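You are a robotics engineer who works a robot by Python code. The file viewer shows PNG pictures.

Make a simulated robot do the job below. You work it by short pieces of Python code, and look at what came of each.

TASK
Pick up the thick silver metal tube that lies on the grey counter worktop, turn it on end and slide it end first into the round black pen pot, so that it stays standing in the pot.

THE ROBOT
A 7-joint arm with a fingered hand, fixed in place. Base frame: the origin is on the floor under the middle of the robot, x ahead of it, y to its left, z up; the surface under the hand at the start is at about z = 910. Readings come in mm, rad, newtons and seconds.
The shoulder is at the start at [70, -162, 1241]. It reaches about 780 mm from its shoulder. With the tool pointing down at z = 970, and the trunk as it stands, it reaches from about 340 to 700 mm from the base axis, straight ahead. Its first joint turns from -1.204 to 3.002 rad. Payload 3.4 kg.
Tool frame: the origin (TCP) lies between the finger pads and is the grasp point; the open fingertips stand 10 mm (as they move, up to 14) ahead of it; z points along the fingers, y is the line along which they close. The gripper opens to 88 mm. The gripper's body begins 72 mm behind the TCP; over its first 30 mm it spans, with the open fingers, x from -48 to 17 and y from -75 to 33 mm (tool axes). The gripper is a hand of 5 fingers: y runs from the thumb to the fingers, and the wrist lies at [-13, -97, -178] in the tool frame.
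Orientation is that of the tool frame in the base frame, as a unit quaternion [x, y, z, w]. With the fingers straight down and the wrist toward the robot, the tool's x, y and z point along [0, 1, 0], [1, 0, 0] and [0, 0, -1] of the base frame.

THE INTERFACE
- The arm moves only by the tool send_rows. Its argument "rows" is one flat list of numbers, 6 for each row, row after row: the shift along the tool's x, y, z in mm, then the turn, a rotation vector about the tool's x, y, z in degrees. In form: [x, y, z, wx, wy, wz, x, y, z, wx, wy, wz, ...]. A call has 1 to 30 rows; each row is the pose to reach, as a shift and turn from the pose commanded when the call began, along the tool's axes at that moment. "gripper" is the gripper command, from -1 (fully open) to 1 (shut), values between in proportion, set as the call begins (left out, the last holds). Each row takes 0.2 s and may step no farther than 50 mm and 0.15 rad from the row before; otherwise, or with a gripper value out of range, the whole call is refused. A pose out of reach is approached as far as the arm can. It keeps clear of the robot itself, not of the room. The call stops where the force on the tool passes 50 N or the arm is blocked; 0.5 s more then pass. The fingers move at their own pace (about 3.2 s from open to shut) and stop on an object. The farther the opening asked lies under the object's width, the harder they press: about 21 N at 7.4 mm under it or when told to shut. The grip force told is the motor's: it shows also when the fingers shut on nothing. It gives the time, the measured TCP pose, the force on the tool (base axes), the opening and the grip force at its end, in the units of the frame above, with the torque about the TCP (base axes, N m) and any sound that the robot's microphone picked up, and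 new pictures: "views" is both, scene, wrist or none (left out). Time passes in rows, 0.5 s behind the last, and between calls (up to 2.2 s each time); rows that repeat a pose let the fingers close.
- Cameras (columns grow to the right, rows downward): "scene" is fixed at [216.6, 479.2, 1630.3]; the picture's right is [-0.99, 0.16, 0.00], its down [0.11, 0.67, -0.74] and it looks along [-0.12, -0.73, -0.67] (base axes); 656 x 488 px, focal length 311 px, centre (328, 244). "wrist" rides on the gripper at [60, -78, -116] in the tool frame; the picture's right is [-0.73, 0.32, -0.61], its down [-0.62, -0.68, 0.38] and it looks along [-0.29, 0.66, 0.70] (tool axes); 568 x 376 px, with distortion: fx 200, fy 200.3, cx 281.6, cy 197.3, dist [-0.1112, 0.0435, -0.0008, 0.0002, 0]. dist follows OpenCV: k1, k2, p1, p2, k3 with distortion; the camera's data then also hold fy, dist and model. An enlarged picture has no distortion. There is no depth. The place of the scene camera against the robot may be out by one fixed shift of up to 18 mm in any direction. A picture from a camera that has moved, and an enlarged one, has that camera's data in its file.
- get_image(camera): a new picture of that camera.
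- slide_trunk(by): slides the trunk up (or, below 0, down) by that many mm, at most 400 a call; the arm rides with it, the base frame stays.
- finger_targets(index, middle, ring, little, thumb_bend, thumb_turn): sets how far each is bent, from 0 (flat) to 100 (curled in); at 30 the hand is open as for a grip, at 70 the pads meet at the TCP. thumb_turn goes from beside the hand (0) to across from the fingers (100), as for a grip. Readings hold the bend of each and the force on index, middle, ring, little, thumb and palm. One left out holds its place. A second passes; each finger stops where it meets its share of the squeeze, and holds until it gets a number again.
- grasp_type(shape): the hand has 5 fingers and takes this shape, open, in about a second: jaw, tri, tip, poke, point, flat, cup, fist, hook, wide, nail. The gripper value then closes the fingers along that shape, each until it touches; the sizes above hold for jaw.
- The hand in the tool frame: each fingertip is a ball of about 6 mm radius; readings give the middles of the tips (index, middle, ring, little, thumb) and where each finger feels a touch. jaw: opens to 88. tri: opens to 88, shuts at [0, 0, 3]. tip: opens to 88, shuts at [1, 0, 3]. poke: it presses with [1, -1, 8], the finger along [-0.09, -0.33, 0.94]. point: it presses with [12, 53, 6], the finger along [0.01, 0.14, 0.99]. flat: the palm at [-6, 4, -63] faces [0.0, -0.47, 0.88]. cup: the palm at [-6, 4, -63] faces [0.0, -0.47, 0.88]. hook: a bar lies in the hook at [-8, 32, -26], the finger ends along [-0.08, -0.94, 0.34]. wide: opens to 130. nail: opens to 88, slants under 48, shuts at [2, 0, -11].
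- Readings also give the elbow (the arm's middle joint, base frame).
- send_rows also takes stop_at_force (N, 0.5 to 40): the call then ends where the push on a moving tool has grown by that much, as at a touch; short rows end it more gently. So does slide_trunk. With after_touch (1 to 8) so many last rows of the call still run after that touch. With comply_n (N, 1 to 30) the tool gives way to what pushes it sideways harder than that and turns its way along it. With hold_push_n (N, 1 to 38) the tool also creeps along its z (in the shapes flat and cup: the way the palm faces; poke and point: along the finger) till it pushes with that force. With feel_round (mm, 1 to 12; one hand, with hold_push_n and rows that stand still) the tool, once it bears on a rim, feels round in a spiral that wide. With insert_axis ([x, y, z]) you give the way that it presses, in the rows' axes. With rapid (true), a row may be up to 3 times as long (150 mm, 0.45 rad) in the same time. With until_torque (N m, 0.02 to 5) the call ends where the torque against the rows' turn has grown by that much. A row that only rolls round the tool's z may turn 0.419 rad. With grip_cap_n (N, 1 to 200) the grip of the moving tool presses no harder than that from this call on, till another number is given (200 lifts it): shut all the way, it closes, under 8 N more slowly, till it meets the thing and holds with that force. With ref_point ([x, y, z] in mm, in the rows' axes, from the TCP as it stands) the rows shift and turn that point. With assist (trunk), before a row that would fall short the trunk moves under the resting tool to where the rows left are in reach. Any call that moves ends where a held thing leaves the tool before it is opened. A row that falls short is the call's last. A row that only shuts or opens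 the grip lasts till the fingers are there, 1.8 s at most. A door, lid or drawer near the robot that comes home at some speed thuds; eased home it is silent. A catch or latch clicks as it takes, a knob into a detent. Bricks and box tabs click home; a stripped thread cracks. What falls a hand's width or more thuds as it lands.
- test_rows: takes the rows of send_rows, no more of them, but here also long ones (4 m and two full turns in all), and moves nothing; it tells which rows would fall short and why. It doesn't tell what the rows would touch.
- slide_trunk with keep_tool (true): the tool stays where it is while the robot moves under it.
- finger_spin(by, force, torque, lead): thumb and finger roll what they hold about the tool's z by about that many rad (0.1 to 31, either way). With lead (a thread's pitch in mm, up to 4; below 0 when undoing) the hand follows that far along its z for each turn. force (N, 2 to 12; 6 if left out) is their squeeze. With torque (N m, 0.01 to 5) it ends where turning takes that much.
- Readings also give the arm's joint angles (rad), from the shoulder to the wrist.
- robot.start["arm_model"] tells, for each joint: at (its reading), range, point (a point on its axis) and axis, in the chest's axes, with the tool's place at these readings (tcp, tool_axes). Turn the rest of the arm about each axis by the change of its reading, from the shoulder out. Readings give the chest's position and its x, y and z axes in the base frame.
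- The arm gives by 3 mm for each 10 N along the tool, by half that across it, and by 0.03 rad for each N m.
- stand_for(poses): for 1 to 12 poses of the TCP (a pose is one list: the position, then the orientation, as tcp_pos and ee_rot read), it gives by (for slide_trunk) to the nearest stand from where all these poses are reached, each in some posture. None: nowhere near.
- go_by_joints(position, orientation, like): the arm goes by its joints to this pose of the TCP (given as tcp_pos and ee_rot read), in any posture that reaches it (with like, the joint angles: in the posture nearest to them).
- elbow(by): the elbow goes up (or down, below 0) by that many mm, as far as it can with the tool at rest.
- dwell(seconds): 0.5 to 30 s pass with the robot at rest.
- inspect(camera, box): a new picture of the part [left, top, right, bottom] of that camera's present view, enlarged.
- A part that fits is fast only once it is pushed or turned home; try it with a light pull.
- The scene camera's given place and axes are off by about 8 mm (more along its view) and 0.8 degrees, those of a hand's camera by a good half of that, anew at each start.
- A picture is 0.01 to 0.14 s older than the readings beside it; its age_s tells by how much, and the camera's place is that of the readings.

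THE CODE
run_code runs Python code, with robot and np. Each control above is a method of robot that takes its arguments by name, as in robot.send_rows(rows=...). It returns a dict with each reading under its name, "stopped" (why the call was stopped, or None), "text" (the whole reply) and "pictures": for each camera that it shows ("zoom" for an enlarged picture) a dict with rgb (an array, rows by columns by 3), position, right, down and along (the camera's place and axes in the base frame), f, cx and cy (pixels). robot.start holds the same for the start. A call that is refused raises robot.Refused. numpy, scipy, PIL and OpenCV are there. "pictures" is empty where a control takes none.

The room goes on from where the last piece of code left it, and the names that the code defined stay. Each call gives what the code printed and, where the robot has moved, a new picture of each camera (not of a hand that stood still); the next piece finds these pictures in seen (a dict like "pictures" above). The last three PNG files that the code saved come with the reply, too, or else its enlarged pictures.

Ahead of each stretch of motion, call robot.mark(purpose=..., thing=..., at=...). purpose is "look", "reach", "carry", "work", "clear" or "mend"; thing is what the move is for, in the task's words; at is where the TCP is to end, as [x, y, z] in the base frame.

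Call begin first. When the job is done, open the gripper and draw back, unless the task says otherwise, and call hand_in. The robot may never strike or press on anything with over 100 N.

Request:
begin()

```text
The code runs in /workdir/runs/start0.
t: 0.0
tcp_pos: [318.2, -446.1, 1120.3]
ee_rot: [0.707, 0.707, 0.001, 0.0]
contact_force: [0.6, -0.1, 0.0]
ft_torque: [0.04, 0.0, -0.01]
finger_gap: 88.0
gripper_force: 0.0
shape: jaw
bend: [30.0, 30.0, 30.0, 30.0, 30.0, 97.0]
finger forces: [0.0, 0.0, 0.0, 0.1, 0.0, 0.0]
fingertips: [[6.0, 49.8, 1.6], [-9.2, 50.2, 3.1], [-23.7, 49.1, 0.1], [-36.5, 48.1, -15.6], [0.4, -49.5, 1.2]]
joint angles: [0.056, 2.562, -0.956, 2.098, 0.651, 0.323, 1.457]
elbow: [72.5, -350.6, 1487.1]
trunk travel left (down, up): [-728.0, 212.0]
chest position: [0.0, -3.0, 1242.2]
chest axes: [[1.0, 0.0, 0.0002], [0.0, 1.0, 0.0022], [-0.0002, -0.0022, 1.0]]
at 0 s; pictures: scene, wrist
```

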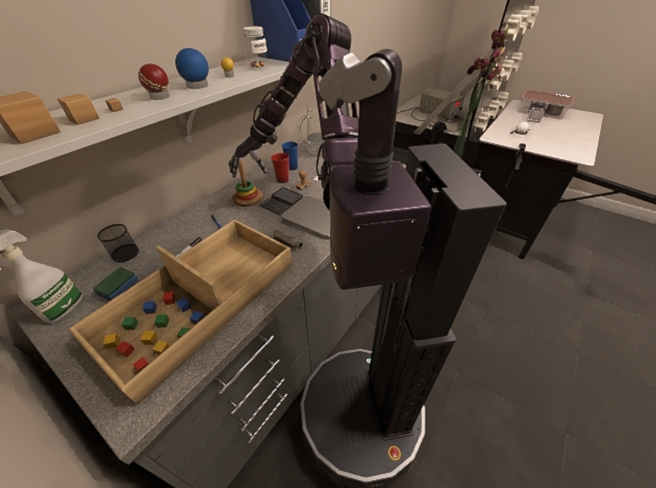

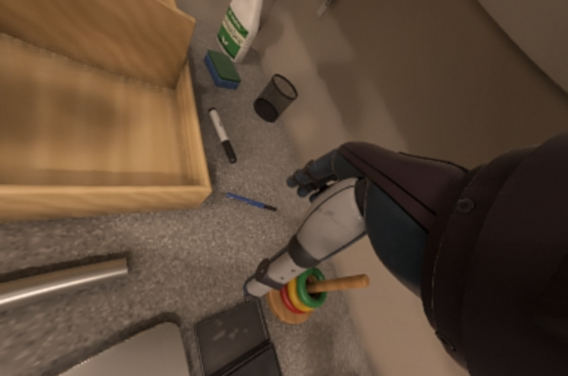

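```python
print(robot.start.keys())
for k,v in robot.start.items():
    if k not in('pictures','text'): print(k,v)
for c,p in robot.start['pictures'].items():
    print(c,{k:v for k,v in p.items() if k!='rgb'})
z1=robot.inspect(camera='scene',box=[240,195,340,270])
z2=robot.inspect(camera='scene',box=[75,205,175,280])
z3=robot.inspect(camera='scene',box=[60,110,360,335])
for z in (z1,z2,z3): print({k:v for k,v in z['pictures']['zoom'].items() if k!='rgb'}, z['pictures']['zoom']['rgb'].shape)
```

```text
dict_keys(['stopped', 'text', 't', 'tcp_pos', 'ee_rot', 'contact_force', 'ft_torque', 'finger_gap', 'gripper_force', 'shape', 'bend', 'finger forces', 'fingertips', 'joint angles', 'elbow', 'trunk travel left (down, up)', 'chest position', 'chest axes', 'pictures', 'arm_model'])
stopped None
t 0.0
tcp_pos [318.2, -446.1, 1120.3]
ee_rot [0.707, 0.707, 0.001, 0.0]
contact_force [0.6, -0.1, 0.0]
ft_torque [0.04, 0.0, -0.01]
finger_gap 88.0
gripper_force 0.0
shape jaw
bend [30.0, 30.0, 30.0, 30.0, 30.0, 97.0]
finger forces [0.0, 0.0, 0.0, 0.1, 0.0, 0.0]
fingertips [[6.0, 49.8, 1.6], [-9.2, 50.2, 3.1], [-23.7, 49.1, 0.1], [-36.5, 48.1, -15.6], [0.4, -49.5, 1.2]]
joint angles [0.056, 2.562, -0.956, 2.098, 0.651, 0.323, 1.457]
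elbow [72.5, -350.6, 1487.1]
trunk travel left (down, up) [-728.0, 212.0]
chest position [0.0, -3.0, 1242.2]
chest axes [[1.0, 0.0, 0.0002], [0.0, 1.0, 0.0022], [-0.0002, -0.0022, 1.0]]
arm_model {'at': [0.05603, 2.56249, -0.95679, 2.09858, 0.65048, 0.32271, 1.45822], 'range': [[-1.15192, 2.96706], [-0.40143, 2.56563], [-2.56563, 2.56563], [0.03491, 2.51327], [-2.86234, 2.86234], [-1.41372, 1.41372], [-3.00197, 3.00197]], 'point': [[70.2, -92.3, 0.2], [70.2, -158.9, 0.3], [65.9, -209.4, 77.9], [72.9, -346.9, 247.1], [125.7, -396.7, 196.8], [221.9, -453.0, 58.7], [255.0, -453.1, 14.7]], 'axis': [[0.0, -1.0, 0.0022], [-0.9984, -0.0001, -0.0557], [-0.0466, -0.5454, 0.8369], [0.7985, 0.4831, 0.3593], [0.5421, -0.3172, -0.7782], [0.7941, -0.1097, 0.5979], [0.6013, -0.0021, -0.799]], 'slides': [False, False, False, False, False, False, False], 'tcp': [318.7, -440.9, -119.3], 'tool_axes': [[-0.0009, 1.0, -0.0033], [1.0, 0.0009, -0.0006], [-0.0006, -0.0033, -1.0]]}
scene {'position': array([ 216.6,  479.2, 1630.3]), 'right': array([-0.9875,  0.1577,  0.    ]), 'down': array([ 0.1063,  0.666 , -0.7383]), 'along': array([-0.1164, -0.7291, -0.6745]), 'f': 310.9, 'cx': 328.0, 'cy': 244.0, 'age_s': 0.059}
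wrist {'position': array([ 239.9, -386.9, 1236.9]), 'right': array([ 0.3245, -0.7257,  0.6067]), 'down': array([-0.6805, -0.6246, -0.3831]), 'along': array([ 0.657 , -0.2886, -0.6965]), 'f': 200.0, 'cx': 281.6, 'cy': 197.3, 'fy': 200.3, 'dist': array([-0.1112,  0.0435, -0.0008,  0.0002,  0.    ]), 'model': 'radial', 'age_s': 0.04}
{'position': array([ 216.6,  479.2, 1630.3]), 'right': array([-0.9875,  0.1577,  0.    ]), 'down': array([ 0.1063,  0.666 , -0.7383]), 'along': array([-0.1164, -0.7291, -0.6745]), 'f': 2022.8, 'cx': 575.3, 'cy': 318.8, 'age_s': 0.059} (488, 656, 3)
{'position': array([ 216.6,  479.2, 1630.3]), 'right': array([-0.9875,  0.1577,  0.    ]), 'down': array([ 0.1063,  0.666 , -0.7383]), 'along': array([-0.1164, -0.7291, -0.6745]), 'f': 2022.8, 'cx': 1648.9, 'cy': 253.8, 'age_s': 0.059} (488, 656, 3)
{'position': array([ 216.6,  479.2, 1630.3]), 'right': array([-0.9875,  0.1577,  0.    ]), 'down': array([ 0.1063,  0.666 , -0.7383]), 'along': array([-0.1164, -0.7291, -0.6745]), 'f': 674.3, 'cx': 583.9, 'cy': 290.6, 'age_s': 0.059} (488, 656, 3)
at 0 s; pictures: 002_zoom.png, 003_zoom.png, 004_zoom.png
```

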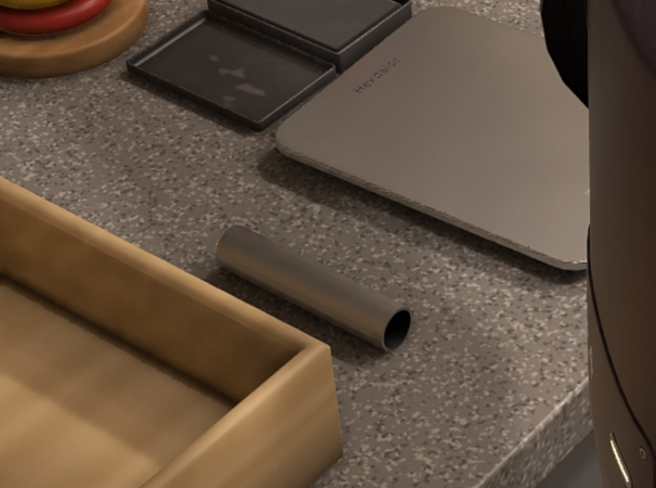

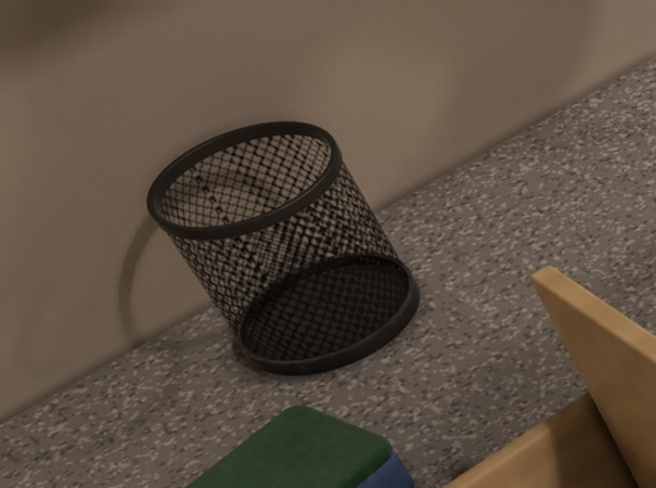

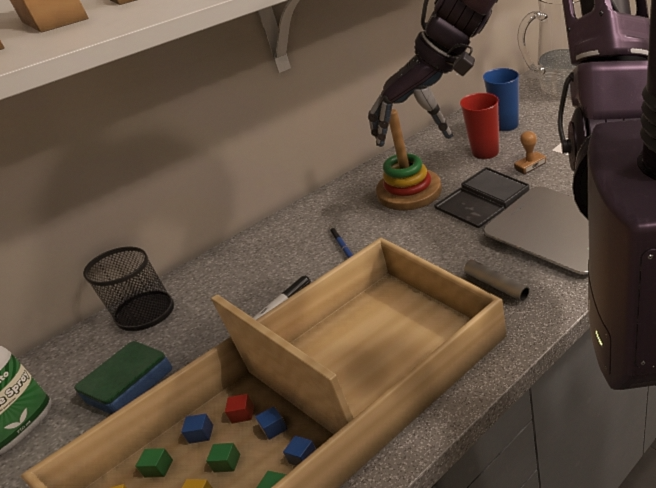

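```python
import cv2
from PIL import Image
from scipy.spatial.transform import Rotation as Rot
def ray(p,u,v):
    if 'dist' in p and p.get('dist') is not None:
        K=np.array([[p['f'],0,p['cx']],[0,p.get('fy',p['f']),p['cy']],[0,0,1]])
        x,y=cv2.undistortPointsIter(np.array([[[u,v]]],float),K,np.array(p['dist']),None,None,(3,100,1e-9))[0,0]
    else:
        x=(u-p['cx'])/p['f']; y=(v-p['cy'])/p.get('fy',p['f'])
    d=p['along']+x*p['right']+y*p['down']
    return np.array(p['position'],float),d/np.linalg.norm(d)
def onz(p,u,v,z):
    o,d=ray(p,u,v); return o+d*(z-o[2])/d[2]
def tri(*obs):
    A=np.zeros((3,3));b=np.zeros(3);rs=[ray(*o) for o in obs]
    for o,d in rs:
        M=np.eye(3)-np.outer(d,d);A+=M;b+=M@o
    X=np.linalg.solve(A,b)
    return X,[round(float(np.linalg.norm(np.cross(X-o,d))),1) for o,d in rs]
def proj(p,X):
    X=np.atleast_2d(X)-p['position']
    c=np.stack([X@p['right'],X@p['down'],X@p['along']],1)
    x=c[:,0]/c[:,2];y=c[:,1]/c[:,2]
    if p.get('dist') is not None:
        k1,k2,p1,p2,k3=p['dist'];r=x*x+y*y;s=1+k1*r+k2*r*r+k3*r**3
        x,y=x*s+2*p1*x*y+p2*(r+2*x*x),y*s+p1*(r+2*y*y)+2*p2*x*y
    return np.stack([p['cx']+p['f']*x,p['cy']+p.get('fy',p['f'])*y],1)
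np.set_printoptions(precision=3,suppress=True,linewidth=150)
Z1,Z2,Z3=[z['pictures']['zoom'] for z in (z1,z2,z3)]
S0=robot.start['pictures']['scene'];W0=robot.start['pictures']['wrist']
W1=robot.inspect(camera='wrist',box=[0,170,240,330])['pictures']['zoom']
W2=robot.inspect(camera='wrist',box=[220,60,335,136])['pictures']['zoom']
W3=robot.inspect(camera='wrist',box=[0,0,568,376])['pictures']['zoom']
for z in (W1,W2,W3): print({k:v for k,v in z.items() if k!='rgb'}, z['rgb'].shape)
print(onz(Z1,397,330,922),onz(Z1,230,247,922),onz(Z2,328,315,913))
```

```text
{'position': array([ 239.9, -386.9, 1236.9]), 'right': array([ 0.325, -0.726,  0.607]), 'down': array([-0.68 , -0.625, -0.383]), 'along': array([ 0.657, -0.289, -0.697]), 'f': 437.7, 'cx': 650.1, 'cy': 63.2, 'age_s': 0.04} (377, 568, 3)
{'position': array([ 239.9, -386.9, 1236.9]), 'right': array([ 0.325, -0.726,  0.607]), 'down': array([-0.68 , -0.625, -0.383]), 'along': array([ 0.657, -0.289, -0.697]), 'f': 911.6, 'cx': 304.1, 'cy': 658.4, 'age_s': 0.04} (377, 568, 3)
{'position': array([ 239.9, -386.9, 1236.9]), 'right': array([ 0.325, -0.726,  0.607]), 'down': array([-0.68 , -0.625, -0.383]), 'along': array([ 0.657, -0.289, -0.697]), 'f': 187.0, 'cx': 282.4, 'cy': 197.4, 'age_s': 0.04} (377, 568, 3)
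[ 186.572 -292.484  922.   ] [ 269.477 -372.625  922.   ] [ 763.871 -356.571  913.   ]
at 0 s; pictures: 005_zoom.png, 006_zoom.png, 007_zoom.png
```

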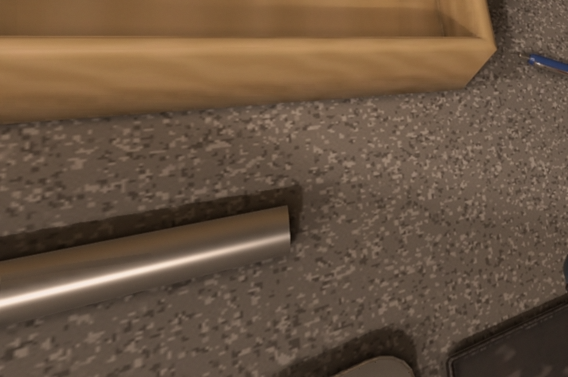

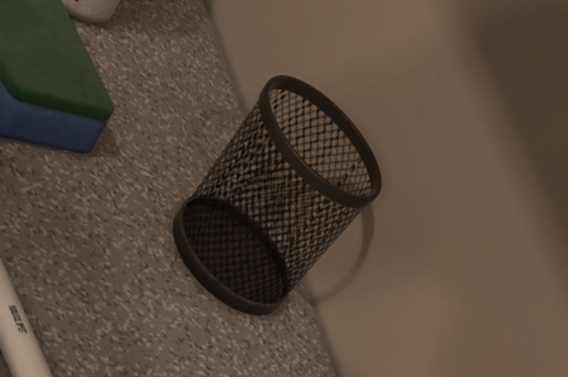

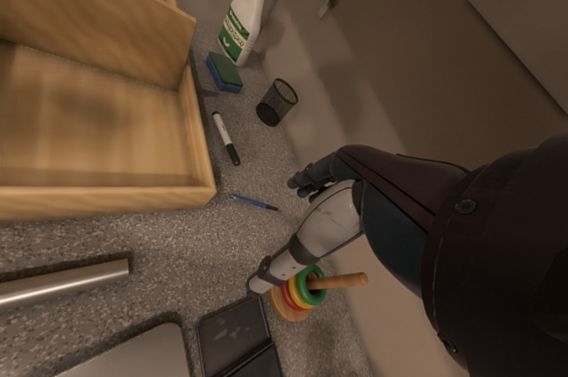

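```python
print('pot top',tri((Z2,244,179),(W2,321,140)))
print('pot bot',tri((Z2,327,315),(W2,231,255)))
print('tube far end',tri((Z1,230,247),(W1,290,230)))
print('box corner top',tri((Z3,381,238),(W1,496,49)))
print('pen tip',tri((Z3,332,229),(W3,278,210)))
print('marker tip',tri((Z3,307,280),(W3,237,163)))
print('peg top',tri((Z3,394,111),(W3,366,280)))
def topview(p,z,x0,x1,y0,y1,s):
    xs=np.arange(x0,x1,1/s);ys=np.arange(y1,y0,-1/s)
    X,Y=np.meshgrid(xs,ys);P=np.stack([X.ravel(),Y.ravel(),np.full(X.size,z)],1)
    uv=proj(p,P).reshape(*X.shape,2).astype(np.float32)
    im=cv2.remap(np.ascontiguousarray(p['rgb']),uv[...,0],uv[...,1],cv2.INTER_LINEAR)
    for x in range(int(np.ceil(x0/100)*100),x1,100):
        cv2.line(im,(int((x-x0)*s),0),(int((x-x0)*s),im.shape[0]),(0,255,255),1);cv2.putText(im,str(x),(int((x-x0)*s)+2,12),0,0.4,(255,255,0))
    for y in range(int(np.ceil(y0/100)*100),y1,100):
        cv2.line(im,(0,int((y1-y)*s)),(im.shape[1],int((y1-y)*s)),(0,255,255),1);cv2.putText(im,str(y),(2,int((y1-y)*s)-2),0,0.4,(255,255,0))
    return im
Image.fromarray(topview(S0,910,-200,1100,-900,200,0.8)).save('top_s.png')
Image.fromarray(np.hstack([topview(Z1,921,100,400,-500,-200,2),topview(W0,921,100,400,-500,-200,2)])).save('top_w.png')
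```

```text
pot top (array([ 766.457, -360.   , 1001.856]), [0.6, 0.6])
pot bot (array([ 767.174, -360.6  ,  910.443]), [0.8, 0.8])
tube far end (array([ 269.867, -370.463,  923.857]), [0.5, 0.5])
box corner top (array([ 398.302, -390.32 ,  983.479]), [0.9, 0.9])
pen tip (array([ 504.042, -524.204,  913.387]), [0.8, 0.8])
marker tip (array([ 526.632, -385.407,  919.224]), [1.7, 1.7])
peg top (array([ 371.189, -619.924, 1079.464]), [1.4, 1.4])
at 0 s; pictures: top_s.png, top_w.png
```

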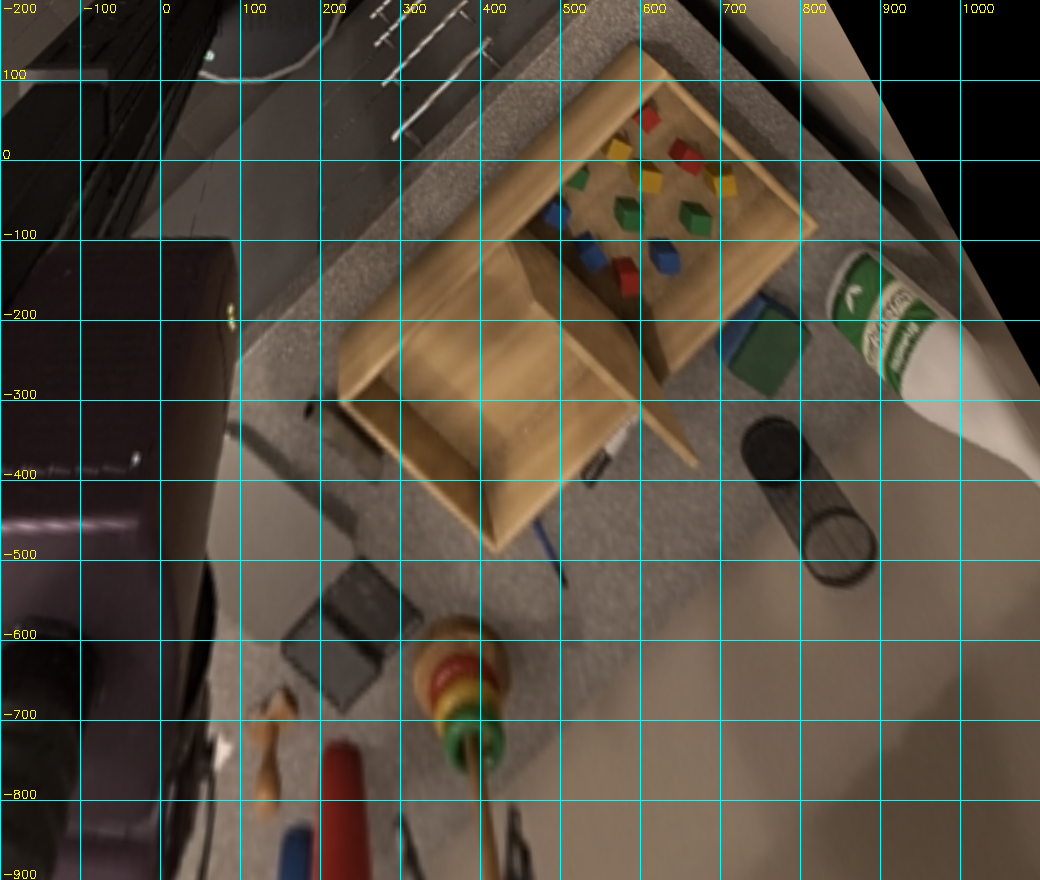

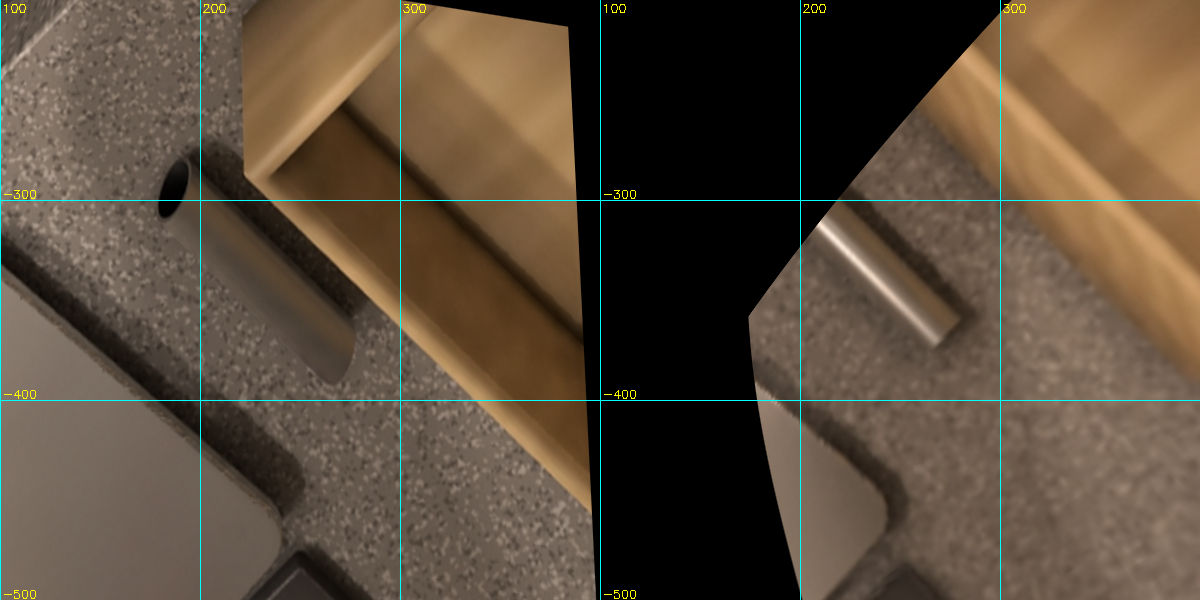

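```python
Z4=robot.inspect(camera='scene',box=[205,110,305,185])['pictures']['zoom']
Z5=robot.inspect(camera='scene',box=[0,0,330,245])['pictures']['zoom']
W4=robot.inspect(camera='wrist',box=[200,130,440,310])['pictures']['zoom']
print('bracket tip',tri((Z3,283,70),(W3,321,16)))
```

```text
bracket tip (array([ 456.414, -371.965, 1234.999]), [30.9, 30.9])
at 0 s; pictures: 008_zoom.png, 009_zoom.png, 010_zoom.png
```

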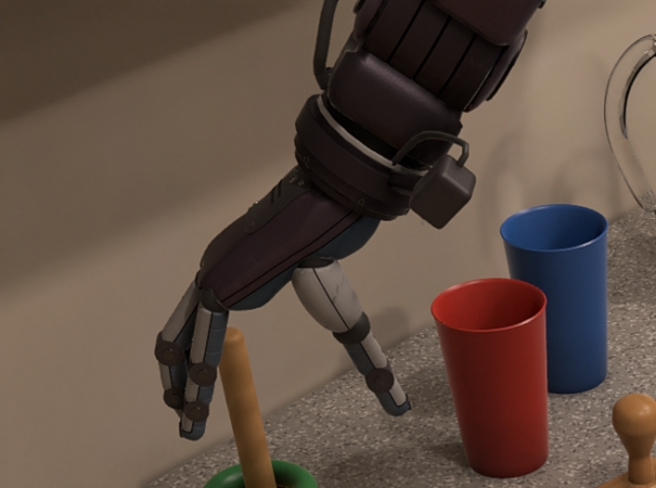

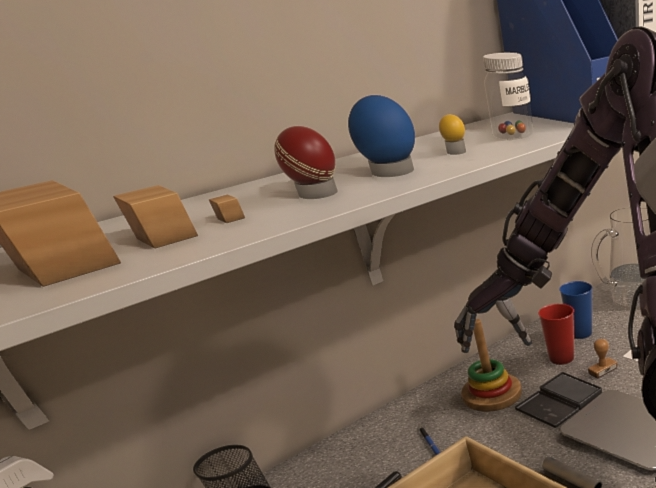

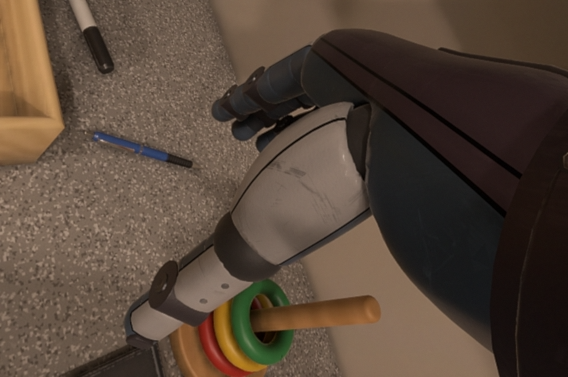

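```python
def crop(p,box,s,name=None,pts=None,gain=1.0,grid=None):
    l,t,r,b=box
    im=np.clip(p['rgb'][t:b,l:r].astype(float)*gain,0,255).astype(np.uint8)
    im=cv2.resize(im,None,fx=s,fy=s,interpolation=cv2.INTER_CUBIC)
    if grid:
        for x in range(int(np.ceil(l/grid)*grid),r,grid):
            X=int((x-l+0.5)*s);cv2.line(im,(X,0),(X,8),(0,255,255),1);cv2.putText(im,str(x),(X+2,18),0,0.4,(255,255,0))
        for y in range(int(np.ceil(t/grid)*grid),b,grid):
            Y=int((y-t+0.5)*s);cv2.line(im,(0,Y),(8,Y),(0,255,255),1);cv2.putText(im,str(y),(10,Y+4),0,0.4,(255,255,0))
    if pts is not None:
        for P,col in pts:
            for u,v in proj(p,P):
                cv2.circle(im,(int((u-l+0.5)*s),int((v-t+0.5)*s)),1,col,-1)
    if name: Image.fromarray(im).save(name)
    return im
def circ(c,ax,r,n=60):
    ax=np.array(ax,float);ax/=np.linalg.norm(ax)
    u=np.cross(ax,[0.3,0.5,0.81]);u/=np.linalg.norm(u);v=np.cross(ax,u)
    t=np.linspace(0,2*np.pi,n,endpoint=False)[:,None]
    return np.array(c)+r*(np.cos(t)*u+np.sin(t)*v)
A=onz(Z1,397,330,921);B=onz(Z1,230.5,246,921);print(A,B,np.linalg.norm(A-B))
G=(0,255,0);RD=(255,0,0)
crop(Z1,(195,205,435,370),4,'a.png',[(circ(A,B-A,11.5,30),G),(circ(B,B-A,11.5,30),G)],1.6,20)
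pt=[(circ([766.5,-360,1002],[0,0,1],43),G),(circ([767,-360.6,910.5],[0,0,1],43),RD)]
crop(Z2,(130,105,440,390),3,'b.png',pt,1.8,20)
crop(W2,(155,60,400,330),3,'c.png',pt,1.8,20);
```

```text
[ 186.53  -293.573  921.   ] [ 269.256 -374.626  921.   ] 115.81560644916713
at 0 s; pictures: a.png, b.png, c.png
```

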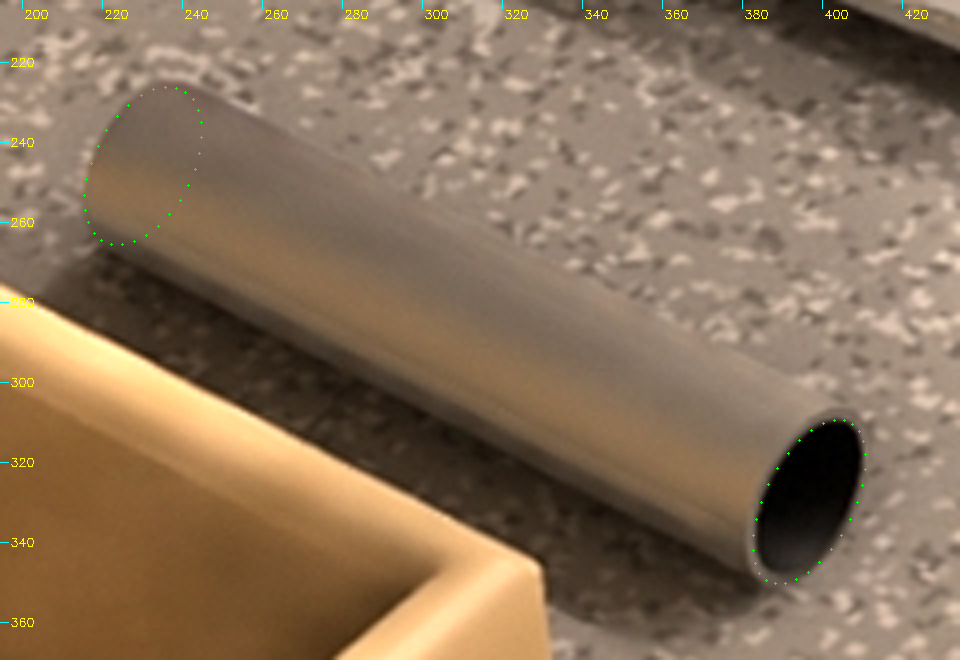

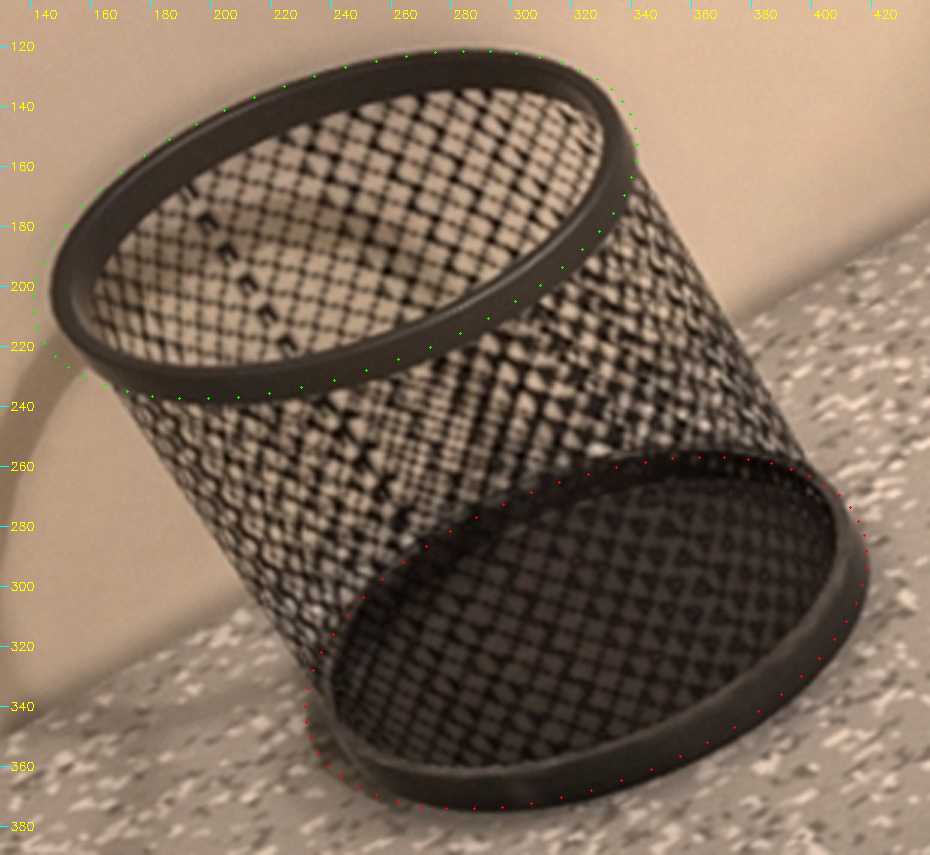

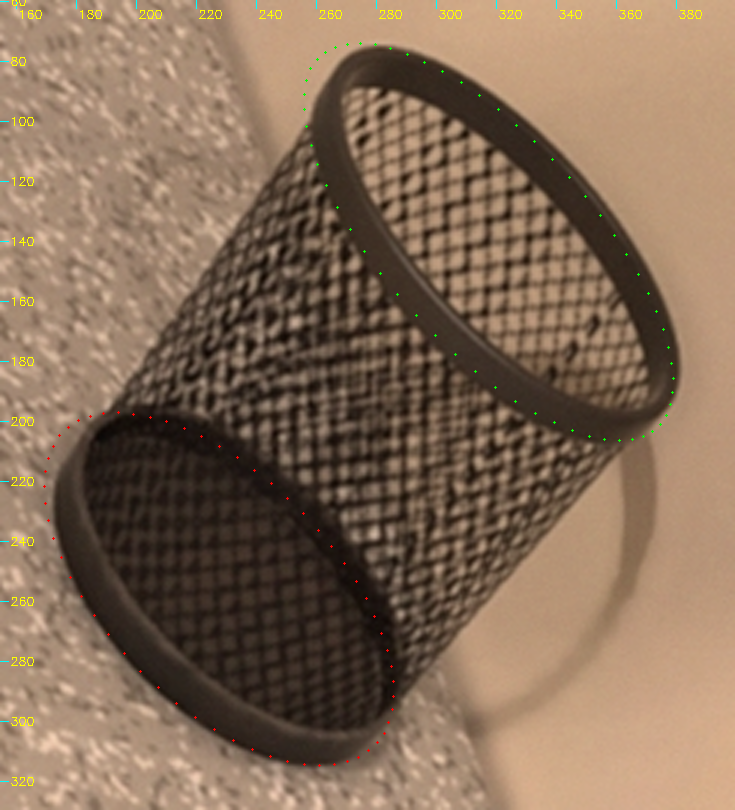

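```python
w1=onz(Z2,0,420,906);w2=onz(Z2,655,55,906);w3=onz(Z3,380,166,908);print('wall',w1,w2,w3)
wd=(w3-w1);wd[2]=0;wd/=np.linalg.norm(wd);wn=np.array([-wd[1],wd[0],0]);print(wn,wn@w1)
def onpl(p,u,v,n,c):
    o,d=ray(p,u,v);return o+d*(c-n@o)/(n@d)
sb=onpl(Z5,260,176,wn,wn@w1);print('shelf back',sb,'brackets',onpl(Z5,377,284,wn,wn@w1-8),onpl(Z5,36,426,wn,wn@w1-8))
print('bracket tri',tri((Z5,36,426),(W3,321,16)))
sf=onz(Z5,260,236,sb[2]);print('shelf front',sf,wn@sf)
print('divider top far',tri((Z3,214,296),(W3,196,20)))
print('box near corner',onz(Z1,329,345,983.5),onz(Z1,342,455,910))
AM=robot.start['arm_model']
q0=np.array(AM['at']);RG=np.array(AM['range']);PT=np.array(AM['point']);AX=np.array(AM['axis'])
def fk(q,dz=0):
    R=np.eye(3);t=np.zeros(3);pts=[]
    for i in range(7):
        pts.append(R@PT[i]+t)
        Ri=Rot.from_rotvec(AX[i]/np.linalg.norm(AX[i])*(q[i]-q0[i])).as_matrix()
        t=t+R@(PT[i]-Ri@PT[i]);R=R@Ri
    C=np.array(robot.start['chest axes']).T;c=np.array(robot.start['chest position'])+[0,0,dz]
    return C@(R@np.array(AM['tcp'])+t)+c,C@R@np.array(AM['tool_axes']).T,np.array([C@p+c for p in pts])
print(fk(q0))
def Rpick(az,th):
    a=np.array([np.cos(np.radians(az)),np.sin(np.radians(az)),0]);n=np.array([-a[1],a[0],0]);dn=np.array([0,0,-1.]);t=np.radians(th)
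    z=np.cos(t)*dn-np.sin(t)*a
    return np.stack([np.cross(n,z),n,z],1)
def Rplace(az,th): return Rpick(az,th-90)
def pose(p,R): return [float(x) for x in list(p)+list(Rot.from_matrix(R).as_quat())]
for th in (15,20,25,30,35,40):
    P1=pose([263,-361,926],Rpick(-44,th));P2=pose([768,-364,1012],Rplace(-46,th));P3=pose([768,-364,1130],Rplace(-46,th))
    print(th,[robot.stand_for(poses=x)['text'] for x in ([P1],[P2],[P2,P3],[P1,P2,P3])])
```

```text
wall [ 903.6   -311.867  906.   ] [ 647.805 -570.104  906.   ] [ 434.824 -728.745  908.   ]
[ 0.665 -0.747  0.   ] 833.5168026934506
shelf back [ 624.966 -559.654 1357.341] brackets [ 532.003 -631.619 1155.335] [ 913.408 -292.439 1139.622]
bracket tri (array([ 922.545, -303.127, 1135.947]), [2.7, 2.7])
shelf front [ 554.801 -315.338 1357.341] 604.3223166735439
divider top far (array([ 574.521, -201.328, 1058.835]), [0.0, 0.0])
box near corner [ 221.533 -220.183  983.5  ] [ 221.226 -219.451  910.   ]
(array([ 318.724, -443.638, 1121.994]), array([[-0.001,  1.   , -0.   ],
       [ 1.   ,  0.001, -0.001],
       [-0.001, -0.   , -1.   ]]), array([[  70.2  ,  -95.3  , 1242.211],
       [  70.2  , -161.901, 1242.164],
       [  65.884, -212.571, 1319.653],
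       [  72.851, -350.444, 1488.551],
       [ 125.661, -400.133, 1438.152],
       [ 221.888, -456.129, 1299.948],
       [ 254.997, -456.132, 1255.954]]))
15 ['by: 0.0', 'by: -100.0', 'by: -100.0', 'by: -100.0']
20 ['by: 0.0', 'by: -100.0', 'by: -100.0', 'by: -100.0']
25 ['by: 0.0', 'by: None', 'by: None', 'by: None']
30 ['by: 0.0', 'by: None', 'by: None', 'by: None']
35 ['by: 0.0', 'by: None', 'by: None', 'by: None']
40 ['by: 0.0', 'by: None', 'by: None', 'by: None']
at 0 s; pictures: scene, wrist
```

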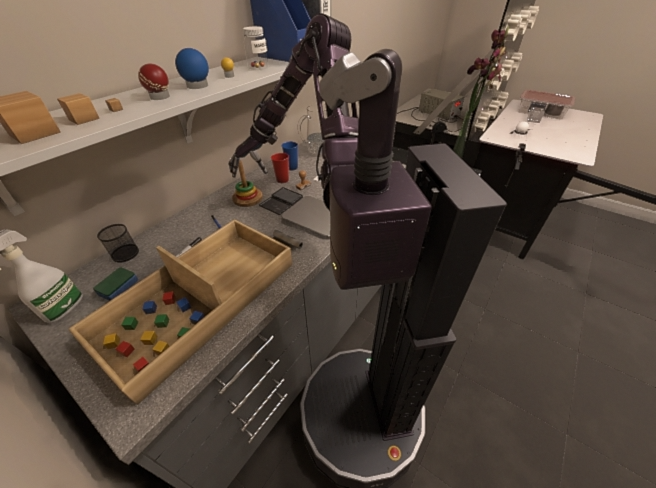

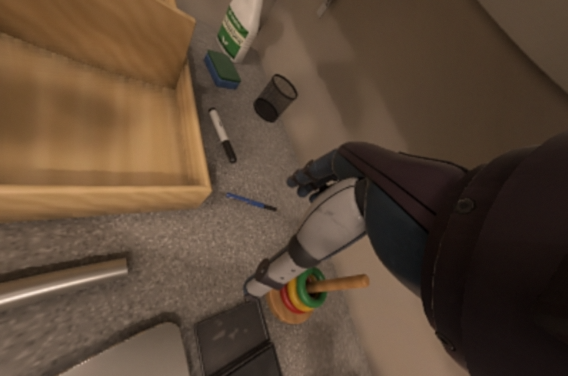

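```python
from scipy.optimize import least_squares
def ik(p,R,qs,dz=0,w=0.5):
    def f(q):
        P,RR,_=fk(q,dz)
        return np.r_[P-p,300*Rot.from_matrix(RR@R.T).as_rotvec(),w*(q-qs)]
    r=least_squares(f,np.clip(qs,RG[:,0]+1e-3,RG[:,1]-1e-3),bounds=(RG[:,0],RG[:,1]))
    return r.x,np.linalg.norm(r.fun[:6])
for th in (18,20,22,24,26,28):
    out=[]
    for az in (-38,-46,-54):
        R=Rplace(az,th);p=np.array([767,-361,1012.])
        wr=p+R@[-13,-97,-178]
        out.append((az,round(float(np.hypot(wr[0]-70.2,wr[1]+162))),robot.stand_for(poses=[pose(p,R),pose(p+[0,0,120],R)])['text']))
    print(th,out)
for th in (20,24):
  for dz in (0,-60,-100,-140):
    qa,e=ik(np.array([263,-361,926.]),Rpick(-44,th),q0,dz);print(th,dz,'pick',qa,round(e,1),fk(qa,dz)[2][[3,5]].round().ravel())
    q=qa
    for s in np.linspace(0,1,8):
        q,e=ik(np.array([263,-361,1060.])*(1-s)+s*np.array([767,-361,1130.]),Rpick(-45,th-90*s),q,dz)
    print('   hover',q,round(e,1),fk(q,dz)[2][[3,5]].round().ravel())
    q,e=ik(np.array([767,-361,1012.]),Rplace(-45,th),q,dz);print('   place',q,round(e,1),fk(q,dz)[2][[3,5]].round().ravel())
```

```text
18 [(-38, 536, 'by: -100.0'), (-46, 533, 'by: -100.0'), (-54, 535, 'by: -100.0')]
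20 [(-38, 538, 'by: -100.0'), (-46, 535, 'by: -100.0'), (-54, 537, 'by: -100.0')]
22 [(-38, 541, 'by: None'), (-46, 537, 'by: -100.0'), (-54, 539, 'by: -100.0')]
24 [(-38, 543, 'by: None'), (-46, 540, 'by: None'), (-54, 541, 'by: None')]
26 [(-38, 546, 'by: None'), (-46, 543, 'by: None'), (-54, 544, 'by: None')]
28 [(-38, 549, 'by: None'), (-46, 545, 'by: None'), (-54, 546, 'by: None')]
20 0 pick [-0.456  1.966 -0.665  1.822  0.153  0.683  1.185] 0.0 [ 136. -454. 1325.  248. -481. 1089.]
   hover [-1.152  2.566  0.446  1.109 -0.091 -0.3    1.202] 25.0 [ 323. -320. 1327.  561. -317. 1214.]
   place [-1.152  2.566  0.256  1.319 -0.337 -0.488  1.547] 89.1 [ 322. -324. 1324.  520. -322. 1152.]
20 -60 pick [-0.29   2.14  -0.804  1.913  0.229  0.766  1.186] 0.0 [ 132. -433. 1319.  248. -481. 1089.]
   hover [-1.152  2.566  0.605  0.969  0.491 -0.195  0.52 ] 4.7 [ 325. -317. 1270.  579. -315. 1204.]
   place [-1.152  2.566  0.337  1.224 -0.264 -0.408  1.435] 53.4 [ 323. -322. 1265.  540. -320. 1119.]
20 -100 pick [-0.21   2.25  -0.854  1.95   0.253  0.84   1.212] 0.0 [ 125. -416. 1312.  248. -481. 1089.]
   hover [-1.131  2.566  0.704  0.898 -2.06   0.205  3.002] 0.0 [ 323. -315. 1237.  583. -314. 1203.]
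   place [-1.152  2.566  0.473  0.958 -1.898  0.039  3.002] 61.8 [ 324. -319. 1227.  573. -338. 1146.]
20 -140 pick [-0.142  2.354 -0.884  1.966  0.266  0.927  1.251] 0.0 [ 117. -396. 1300.  248. -481. 1089.]
   hover [-1.106  2.566  0.808  0.834 -1.695  0.277  2.559] 0.0 [ 321. -313. 1206.  583. -314. 1203.]
   place [-1.152  2.566  0.553  0.928 -1.954  0.093  3.002] 38.9 [ 324. -318. 1189.  578. -331. 1123.]
24 0 pick [-0.556  1.969 -0.587  1.763  0.162  0.767  1.226] 0.0 [ 146. -453. 1319.  256. -489. 1083.]
   hover [-1.152  2.566  0.463  1.073  0.036 -0.217  1.11 ] 24.0 [ 324. -319. 1327.  565. -320. 1223.]
   place [-1.152  2.566  0.264  1.294 -0.339 -0.422  1.589] 85.6 [ 322. -324. 1324.  525. -325. 1157.]
24 -60 pick [-0.356  2.13  -0.757  1.858  0.224  0.844  1.235] 0.0 [ 141. -434. 1313.  256. -489. 1083.]
   hover [-1.152  2.566  0.63   0.929  1.008 -0.163  0.031] 5.8 [ 325. -316. 1270.  581. -319. 1215.]
   place [-1.152  2.566  0.348  1.193 -0.243 -0.331  1.452] 50.9 [ 323. -322. 1265.  545. -322. 1125.]
24 -100 pick [-0.265  2.235 -0.819  1.896  0.248  0.914  1.259] 0.0 [ 135. -418. 1305.  256. -489. 1083.]
   hover [-1.152  2.566  0.775  0.834 -1.617  0.249  2.552] 0.2 [ 325. -313. 1233.  587. -318. 1214.]
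   place [-1.152  2.566  0.465  0.969 -1.852  0.039  3.002] 50.1 [ 324. -319. 1227.  572. -338. 1143.]
24 -140 pick [-0.19   2.335 -0.856  1.916  0.262  0.998  1.295] 0.0 [ 126. -400. 1293.  256. -489. 1083.]
   hover [-1.152  2.566  0.948  0.751 -1.487  0.375  2.289] 0.0 [ 325. -311. 1197.  587. -318. 1214.]
   place [-1.152  2.566  0.548  0.939 -1.907  0.098  3.002] 27.2 [ 324. -318. 1189.  578. -330. 1120.]
at 0 s; pictures: scene, wrist
```

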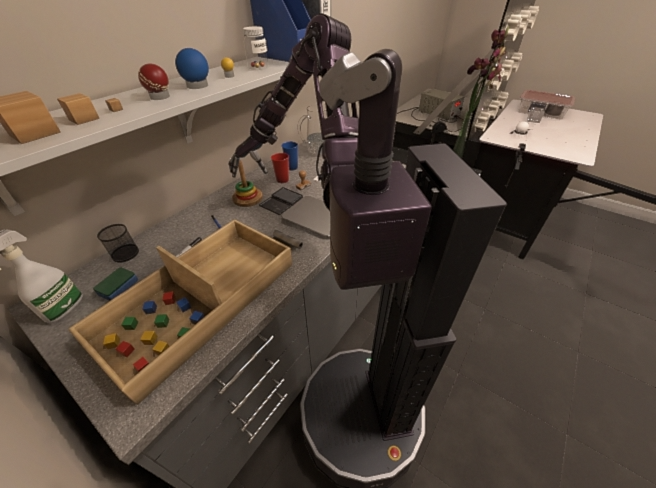

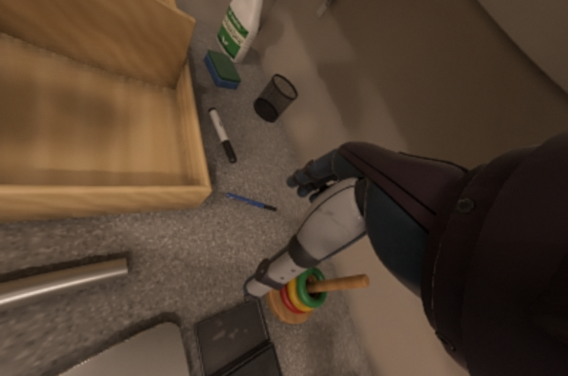

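```python
cur=robot.start
def curpose(r=None):
    r=r or cur
    return np.array(r['tcp_pos'],float),Rot.from_quat(r['ee_rot']).as_matrix()
def rows_for(poses,base):
    p0,R0=base;out=[]
    for p,R in poses:
        out+=list(R0.T@(np.array(p)-p0))+list(np.degrees(Rot.from_matrix(R0.T@R).as_rotvec()))
    return [float(x) for x in out]
for q4 in (0.035,0.2,0.4,0.6,0.8,1.0):
    q=q0.copy();q[3]=q4;P=fk(q)[2];print(q4,np.linalg.norm(P[5]-P[1]).round())
rng=np.random.default_rng(0)
for th in (20,25):
  for dz in (-100,-160,-200,-230):
    sols=[]
    for k in range(14):
        qs=rng.uniform(RG[:,0],RG[:,1]) if k else np.array([-1.1,2.5,0.8,0.8,-1.6,0.3,2.4])
        q,e=ik(np.array([767,-361,1012.]),Rplace(-45,th),qs,dz,0.05)
        if e<0.5: sols.append((min((q-RG[:,0]).min(),(RG[:,1]-q).min()),k,q))
    print(th,dz)
    for s in sorted(sols,key=lambda s:-s[0])[:2]+[s for s in sols if s[1]==0]: print('   ',round(s[0],2),s[1],s[2],fk(s[2],dz)[2][3].round())
for th in (20,25):
    r=robot.test_rows(rows=rows_for([([263,-361,1000],Rpick(-44,th)),([263,-361,926],Rpick(-44,th)),([263,-361,1060],Rpick(-44,th)),([500,-440,1130],Rplace(-45,th)),([767,-361,1130],Rplace(-45,th)),([767,-361,1012],Rplace(-45,th))],curpose()))
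    print(r['text'])
```

```text
0.035 571.0
0.2 573.0
0.4 570.0
0.6 562.0
0.8 548.0
1.0 528.0
20 -100
    0.87 11 [ 1.409  0.697 -1.451  0.901  0.522 -0.372 -0.359] [ 323. -338. 1105.]
    0.57 10 [ 1.053  0.17   0.33   0.902  0.207 -0.705 -1.767] [ 347. -223. 1016.]
20 -160
    0.82 7 [ 1.306  0.642 -0.905  0.932  0.621 -0.595 -0.887] [ 327. -329. 1031.]
    0.65 5 [ 1.137  0.394 -0.17   0.933  0.371 -0.76  -1.364] [ 343. -276.  987.]
20 -200
    0.77 12 [ 1.404  0.643 -0.95   0.916  0.694 -0.648 -0.924] [ 330. -329. 1015.]
    0.03 4 [ 1.217  0.339 -0.052  0.916 -2.836  0.85   1.69 ] [ 354. -263.  968.]
20 -230
    0.85 13 [ 1.644  0.685 -1.406  0.883  0.912 -0.562 -0.775] [ 326. -336. 1036.]
    0.53 10 [ 1.536  0.659 -1.131  0.883 -2.332  0.641  2.247] [ 331. -331. 1015.]
    0.0 0 [-1.152  2.539  0.834  0.882 -1.95   0.262  2.787] [ 321. -320. 1103.]
25 -100
    0.72 13 [ 1.088  0.396 -0.193  0.851  0.433 -0.697 -1.352] [ 338. -276. 1034.]
    0.71 5 [ 1.084  0.374 -0.137  0.851  0.408 -0.708 -1.39 ] [ 339. -271. 1032.]
25 -160
    0.83 12 [ 1.499  0.68  -1.312  0.867  0.895 -0.535 -0.774] [ 328. -335. 1071.]
    0.81 13 [ 1.411  0.653 -1.08   0.867  0.813 -0.601 -0.881] [ 330. -330. 1054.]
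25 -200
    0.8 11 [ 1.637  0.674 -1.462  0.837  1.041 -0.55  -0.803] [ 328. -333. 1062.]
    0.68 8 [ 1.414  0.593 -0.835  0.838  0.755 -0.732 -1.044] [ 338. -317. 1019.]
25 -230
    0.76 3 [ 1.644  0.644 -1.32   0.792  1.039 -0.635 -0.923] [ 333. -325. 1039.]
    0.76 9 [ 1.679  0.65  -1.417  0.792  1.09  -0.605 -0.895] [ 331. -326. 1045.]
would fall short: row 5, 6 (row 5: joint 1, 2 at its end (1 is at the shoulder); short by 30.0 mm and 0.0 rad; another posture of the arm reaches the last pose; with assist the robot looks for a place from which the rows are in reach)
fingertips at the last pose, as now bent (base frame): [[802.0, -325.0, 1006.0], [806.0, -328.0, 1019.0], [808.0, -330.0, 1033.0], [799.0, -323.0, 1050.0], [732.0, -395.0, 1011.0]]
every row is in reach
fingertips at the last pose, as now bent (base frame): [[801.0, -325.0, 1006.0], [807.0, -329.0, 1018.0], [809.0, -331.0, 1032.0], [801.0, -326.0, 1051.0], [732.0, -395.0, 1011.0]]
at 0 s; pictures: scene, wrist
```

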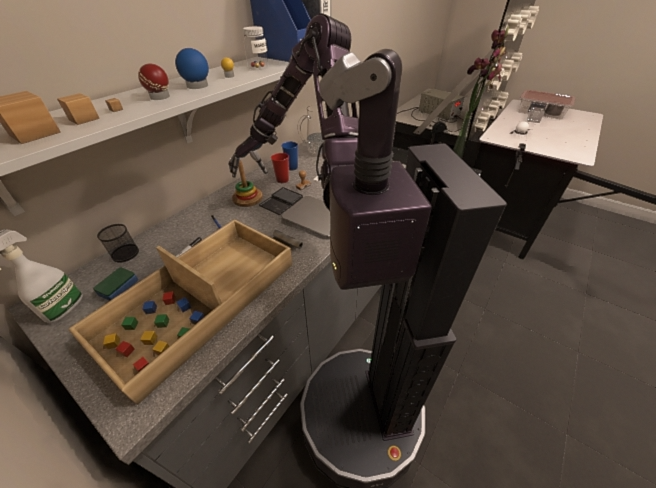

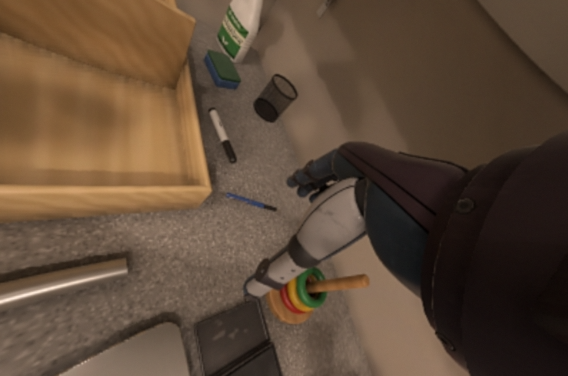

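```python
TH=25
def ik2(p,R,qs,j,val,dz=0):
    def f(q):
        P,RR,_=fk(q,dz)
        return np.r_[P-p,300*Rot.from_matrix(RR@R.T).as_rotvec(),100*(q[j]-val)]
    r=least_squares(f,np.clip(qs,RG[:,0]+1e-3,RG[:,1]-1e-3),bounds=(RG[:,0],RG[:,1]))
    return r.x,np.linalg.norm(r.fun)
print('wrist view: far end',onz(W1,290,230,921),'axis',onz(W1,0,291,921))
for z in (1005,926):
    q=q0.copy()
    for q3 in np.arange(-0.6,-2.3,-0.2):
      for qs in ([0,1.3,q3,1.9,0,1,1.3],):
        q,e=ik2(np.array([263,-361,z]),Rpick(-44,TH),np.array(qs),2,q3)
        print(z,q,round(e,1),fk(q)[2][3].round())
    for q3 in np.arange(-0.4,0.9,0.2):
        q,e=ik2(np.array([263,-361,z]),Rpick(-44,TH),np.array([-0.5,1.3,q3,1.9,0,1,1.3]),2,q3)
        print(z,q,round(e,1),fk(q)[2][3].round())
```

```text
wrist view: far end [ 270.675 -370.32   921.   ] axis [ 208.41  -305.299  921.   ]
1005 [-0.404  2.197 -0.734  1.844  0.283  0.911  1.229] 15.4 [ 155. -423. 1386.]
1005 [-0.189  2.104 -0.8    1.865  0.066  0.877  1.41 ] 0.0 [ 116. -438. 1375.]
1005 [ 0.304  1.931 -1.     1.865 -0.371  0.925  1.807] 0.0 [  59. -459. 1329.]
1005 [ 0.63   1.876 -1.2    1.865 -0.542  0.986  1.959] 0.0 [  39. -465. 1303.]
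1005 [ 0.922  1.853 -1.4    1.865 -0.655  1.043  2.057] 0.0 [  26. -466. 1282.]
1005 [ 1.203  1.847 -1.6    1.865 -0.746  1.101  2.136] 0.0 [  17. -467. 1262.]
1005 [ 1.486  1.858 -1.8    1.865 -0.831  1.167  2.207] 0.0 [   9. -466. 1241.]
1005 [ 1.784  1.888 -2.     1.865 -0.923  1.25   2.281] 0.0 [   3. -463. 1215.]
1005 [ 2.131  1.959 -2.2    1.865 -1.042  1.383  2.373] 0.0 [  -2. -457. 1177.]
1005 [-0.4    2.156 -0.679  1.816  0.199  0.909  1.322] 32.7 [ 151. -429. 1377.]
1005 [-0.395  2.102 -0.611  1.778  0.091  0.916  1.436] 49.5 [ 147. -437. 1365.]
1005 [-0.391  2.013 -0.508  1.72  -0.072  0.95   1.597] 65.7 [ 139. -447. 1343.]
1005 [-0.654  1.227  0.588  1.757 -1.086  1.414  2.386] 54.3 [  35. -458. 1157.]
1005 [-0.747  1.194  0.698  1.804 -1.096  1.414  2.397] 39.5 [  21. -456. 1156.]
1005 [-0.827  1.175  0.787  1.835 -1.091  1.414  2.398] 24.2 [  10. -455. 1159.]
1005 [-0.904  1.166  0.868  1.857 -1.077  1.414  2.395] 8.7 [   2. -454. 1165.]
926 [-0.466  1.907 -0.6    1.748  0.016  0.78   1.359] 0.0 [ 130. -459. 1309.]
926 [-0.097  1.786 -0.8    1.748 -0.287  0.805  1.611] 0.0 [  94. -468. 1286.]
926 [ 0.175  1.744 -1.     1.748 -0.41   0.831  1.711] 0.0 [  80. -470. 1274.]
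926 [ 0.424  1.723 -1.2    1.748 -0.488  0.854  1.774] 0.0 [  71. -471. 1265.]
926 [ 0.663  1.714 -1.4    1.748 -0.549  0.875  1.823] 0.0 [  64. -472. 1258.]
926 [ 0.898  1.711 -1.6    1.748 -0.603  0.896  1.865] 0.0 [  58. -472. 1251.]
926 [ 1.135  1.716 -1.8    1.748 -0.655  0.919  1.905] 0.0 [  52. -472. 1244.]
926 [ 1.376  1.728 -2.     1.748 -0.711  0.947  1.948] 0.0 [  46. -471. 1235.]
926 [ 1.629  1.753 -2.2    1.748 -0.78   0.986  1.999] 0.0 [  38. -470. 1224.]
926 [-0.703  2.004 -0.496  1.717  0.244  0.813  1.183] 12.4 [ 165. -448. 1316.]
926 [-0.698  1.905 -0.383  1.662  0.031  0.826  1.372] 27.1 [ 149. -457. 1295.]
926 [-0.693  1.571 -0.     1.57  -0.588  0.997  1.855] 36.9 [  92. -471. 1224.]
926 [-0.698  1.236  0.383  1.663 -1.053  1.235  2.17 ] 27.1 [  32. -457. 1155.]
926 [-0.703  1.137  0.496  1.717 -1.154  1.315  2.234] 12.4 [  13. -448. 1136.]
926 [-0.947  1.235  0.6    1.748 -1.027  1.175  2.167] 0.0 [  14. -459. 1172.]
926 [-1.152  1.295  0.721  1.763 -0.94   1.095  2.117] 9.0 [  19. -464. 1196.]
at 0 s; pictures: none, as the robot has not moved
```

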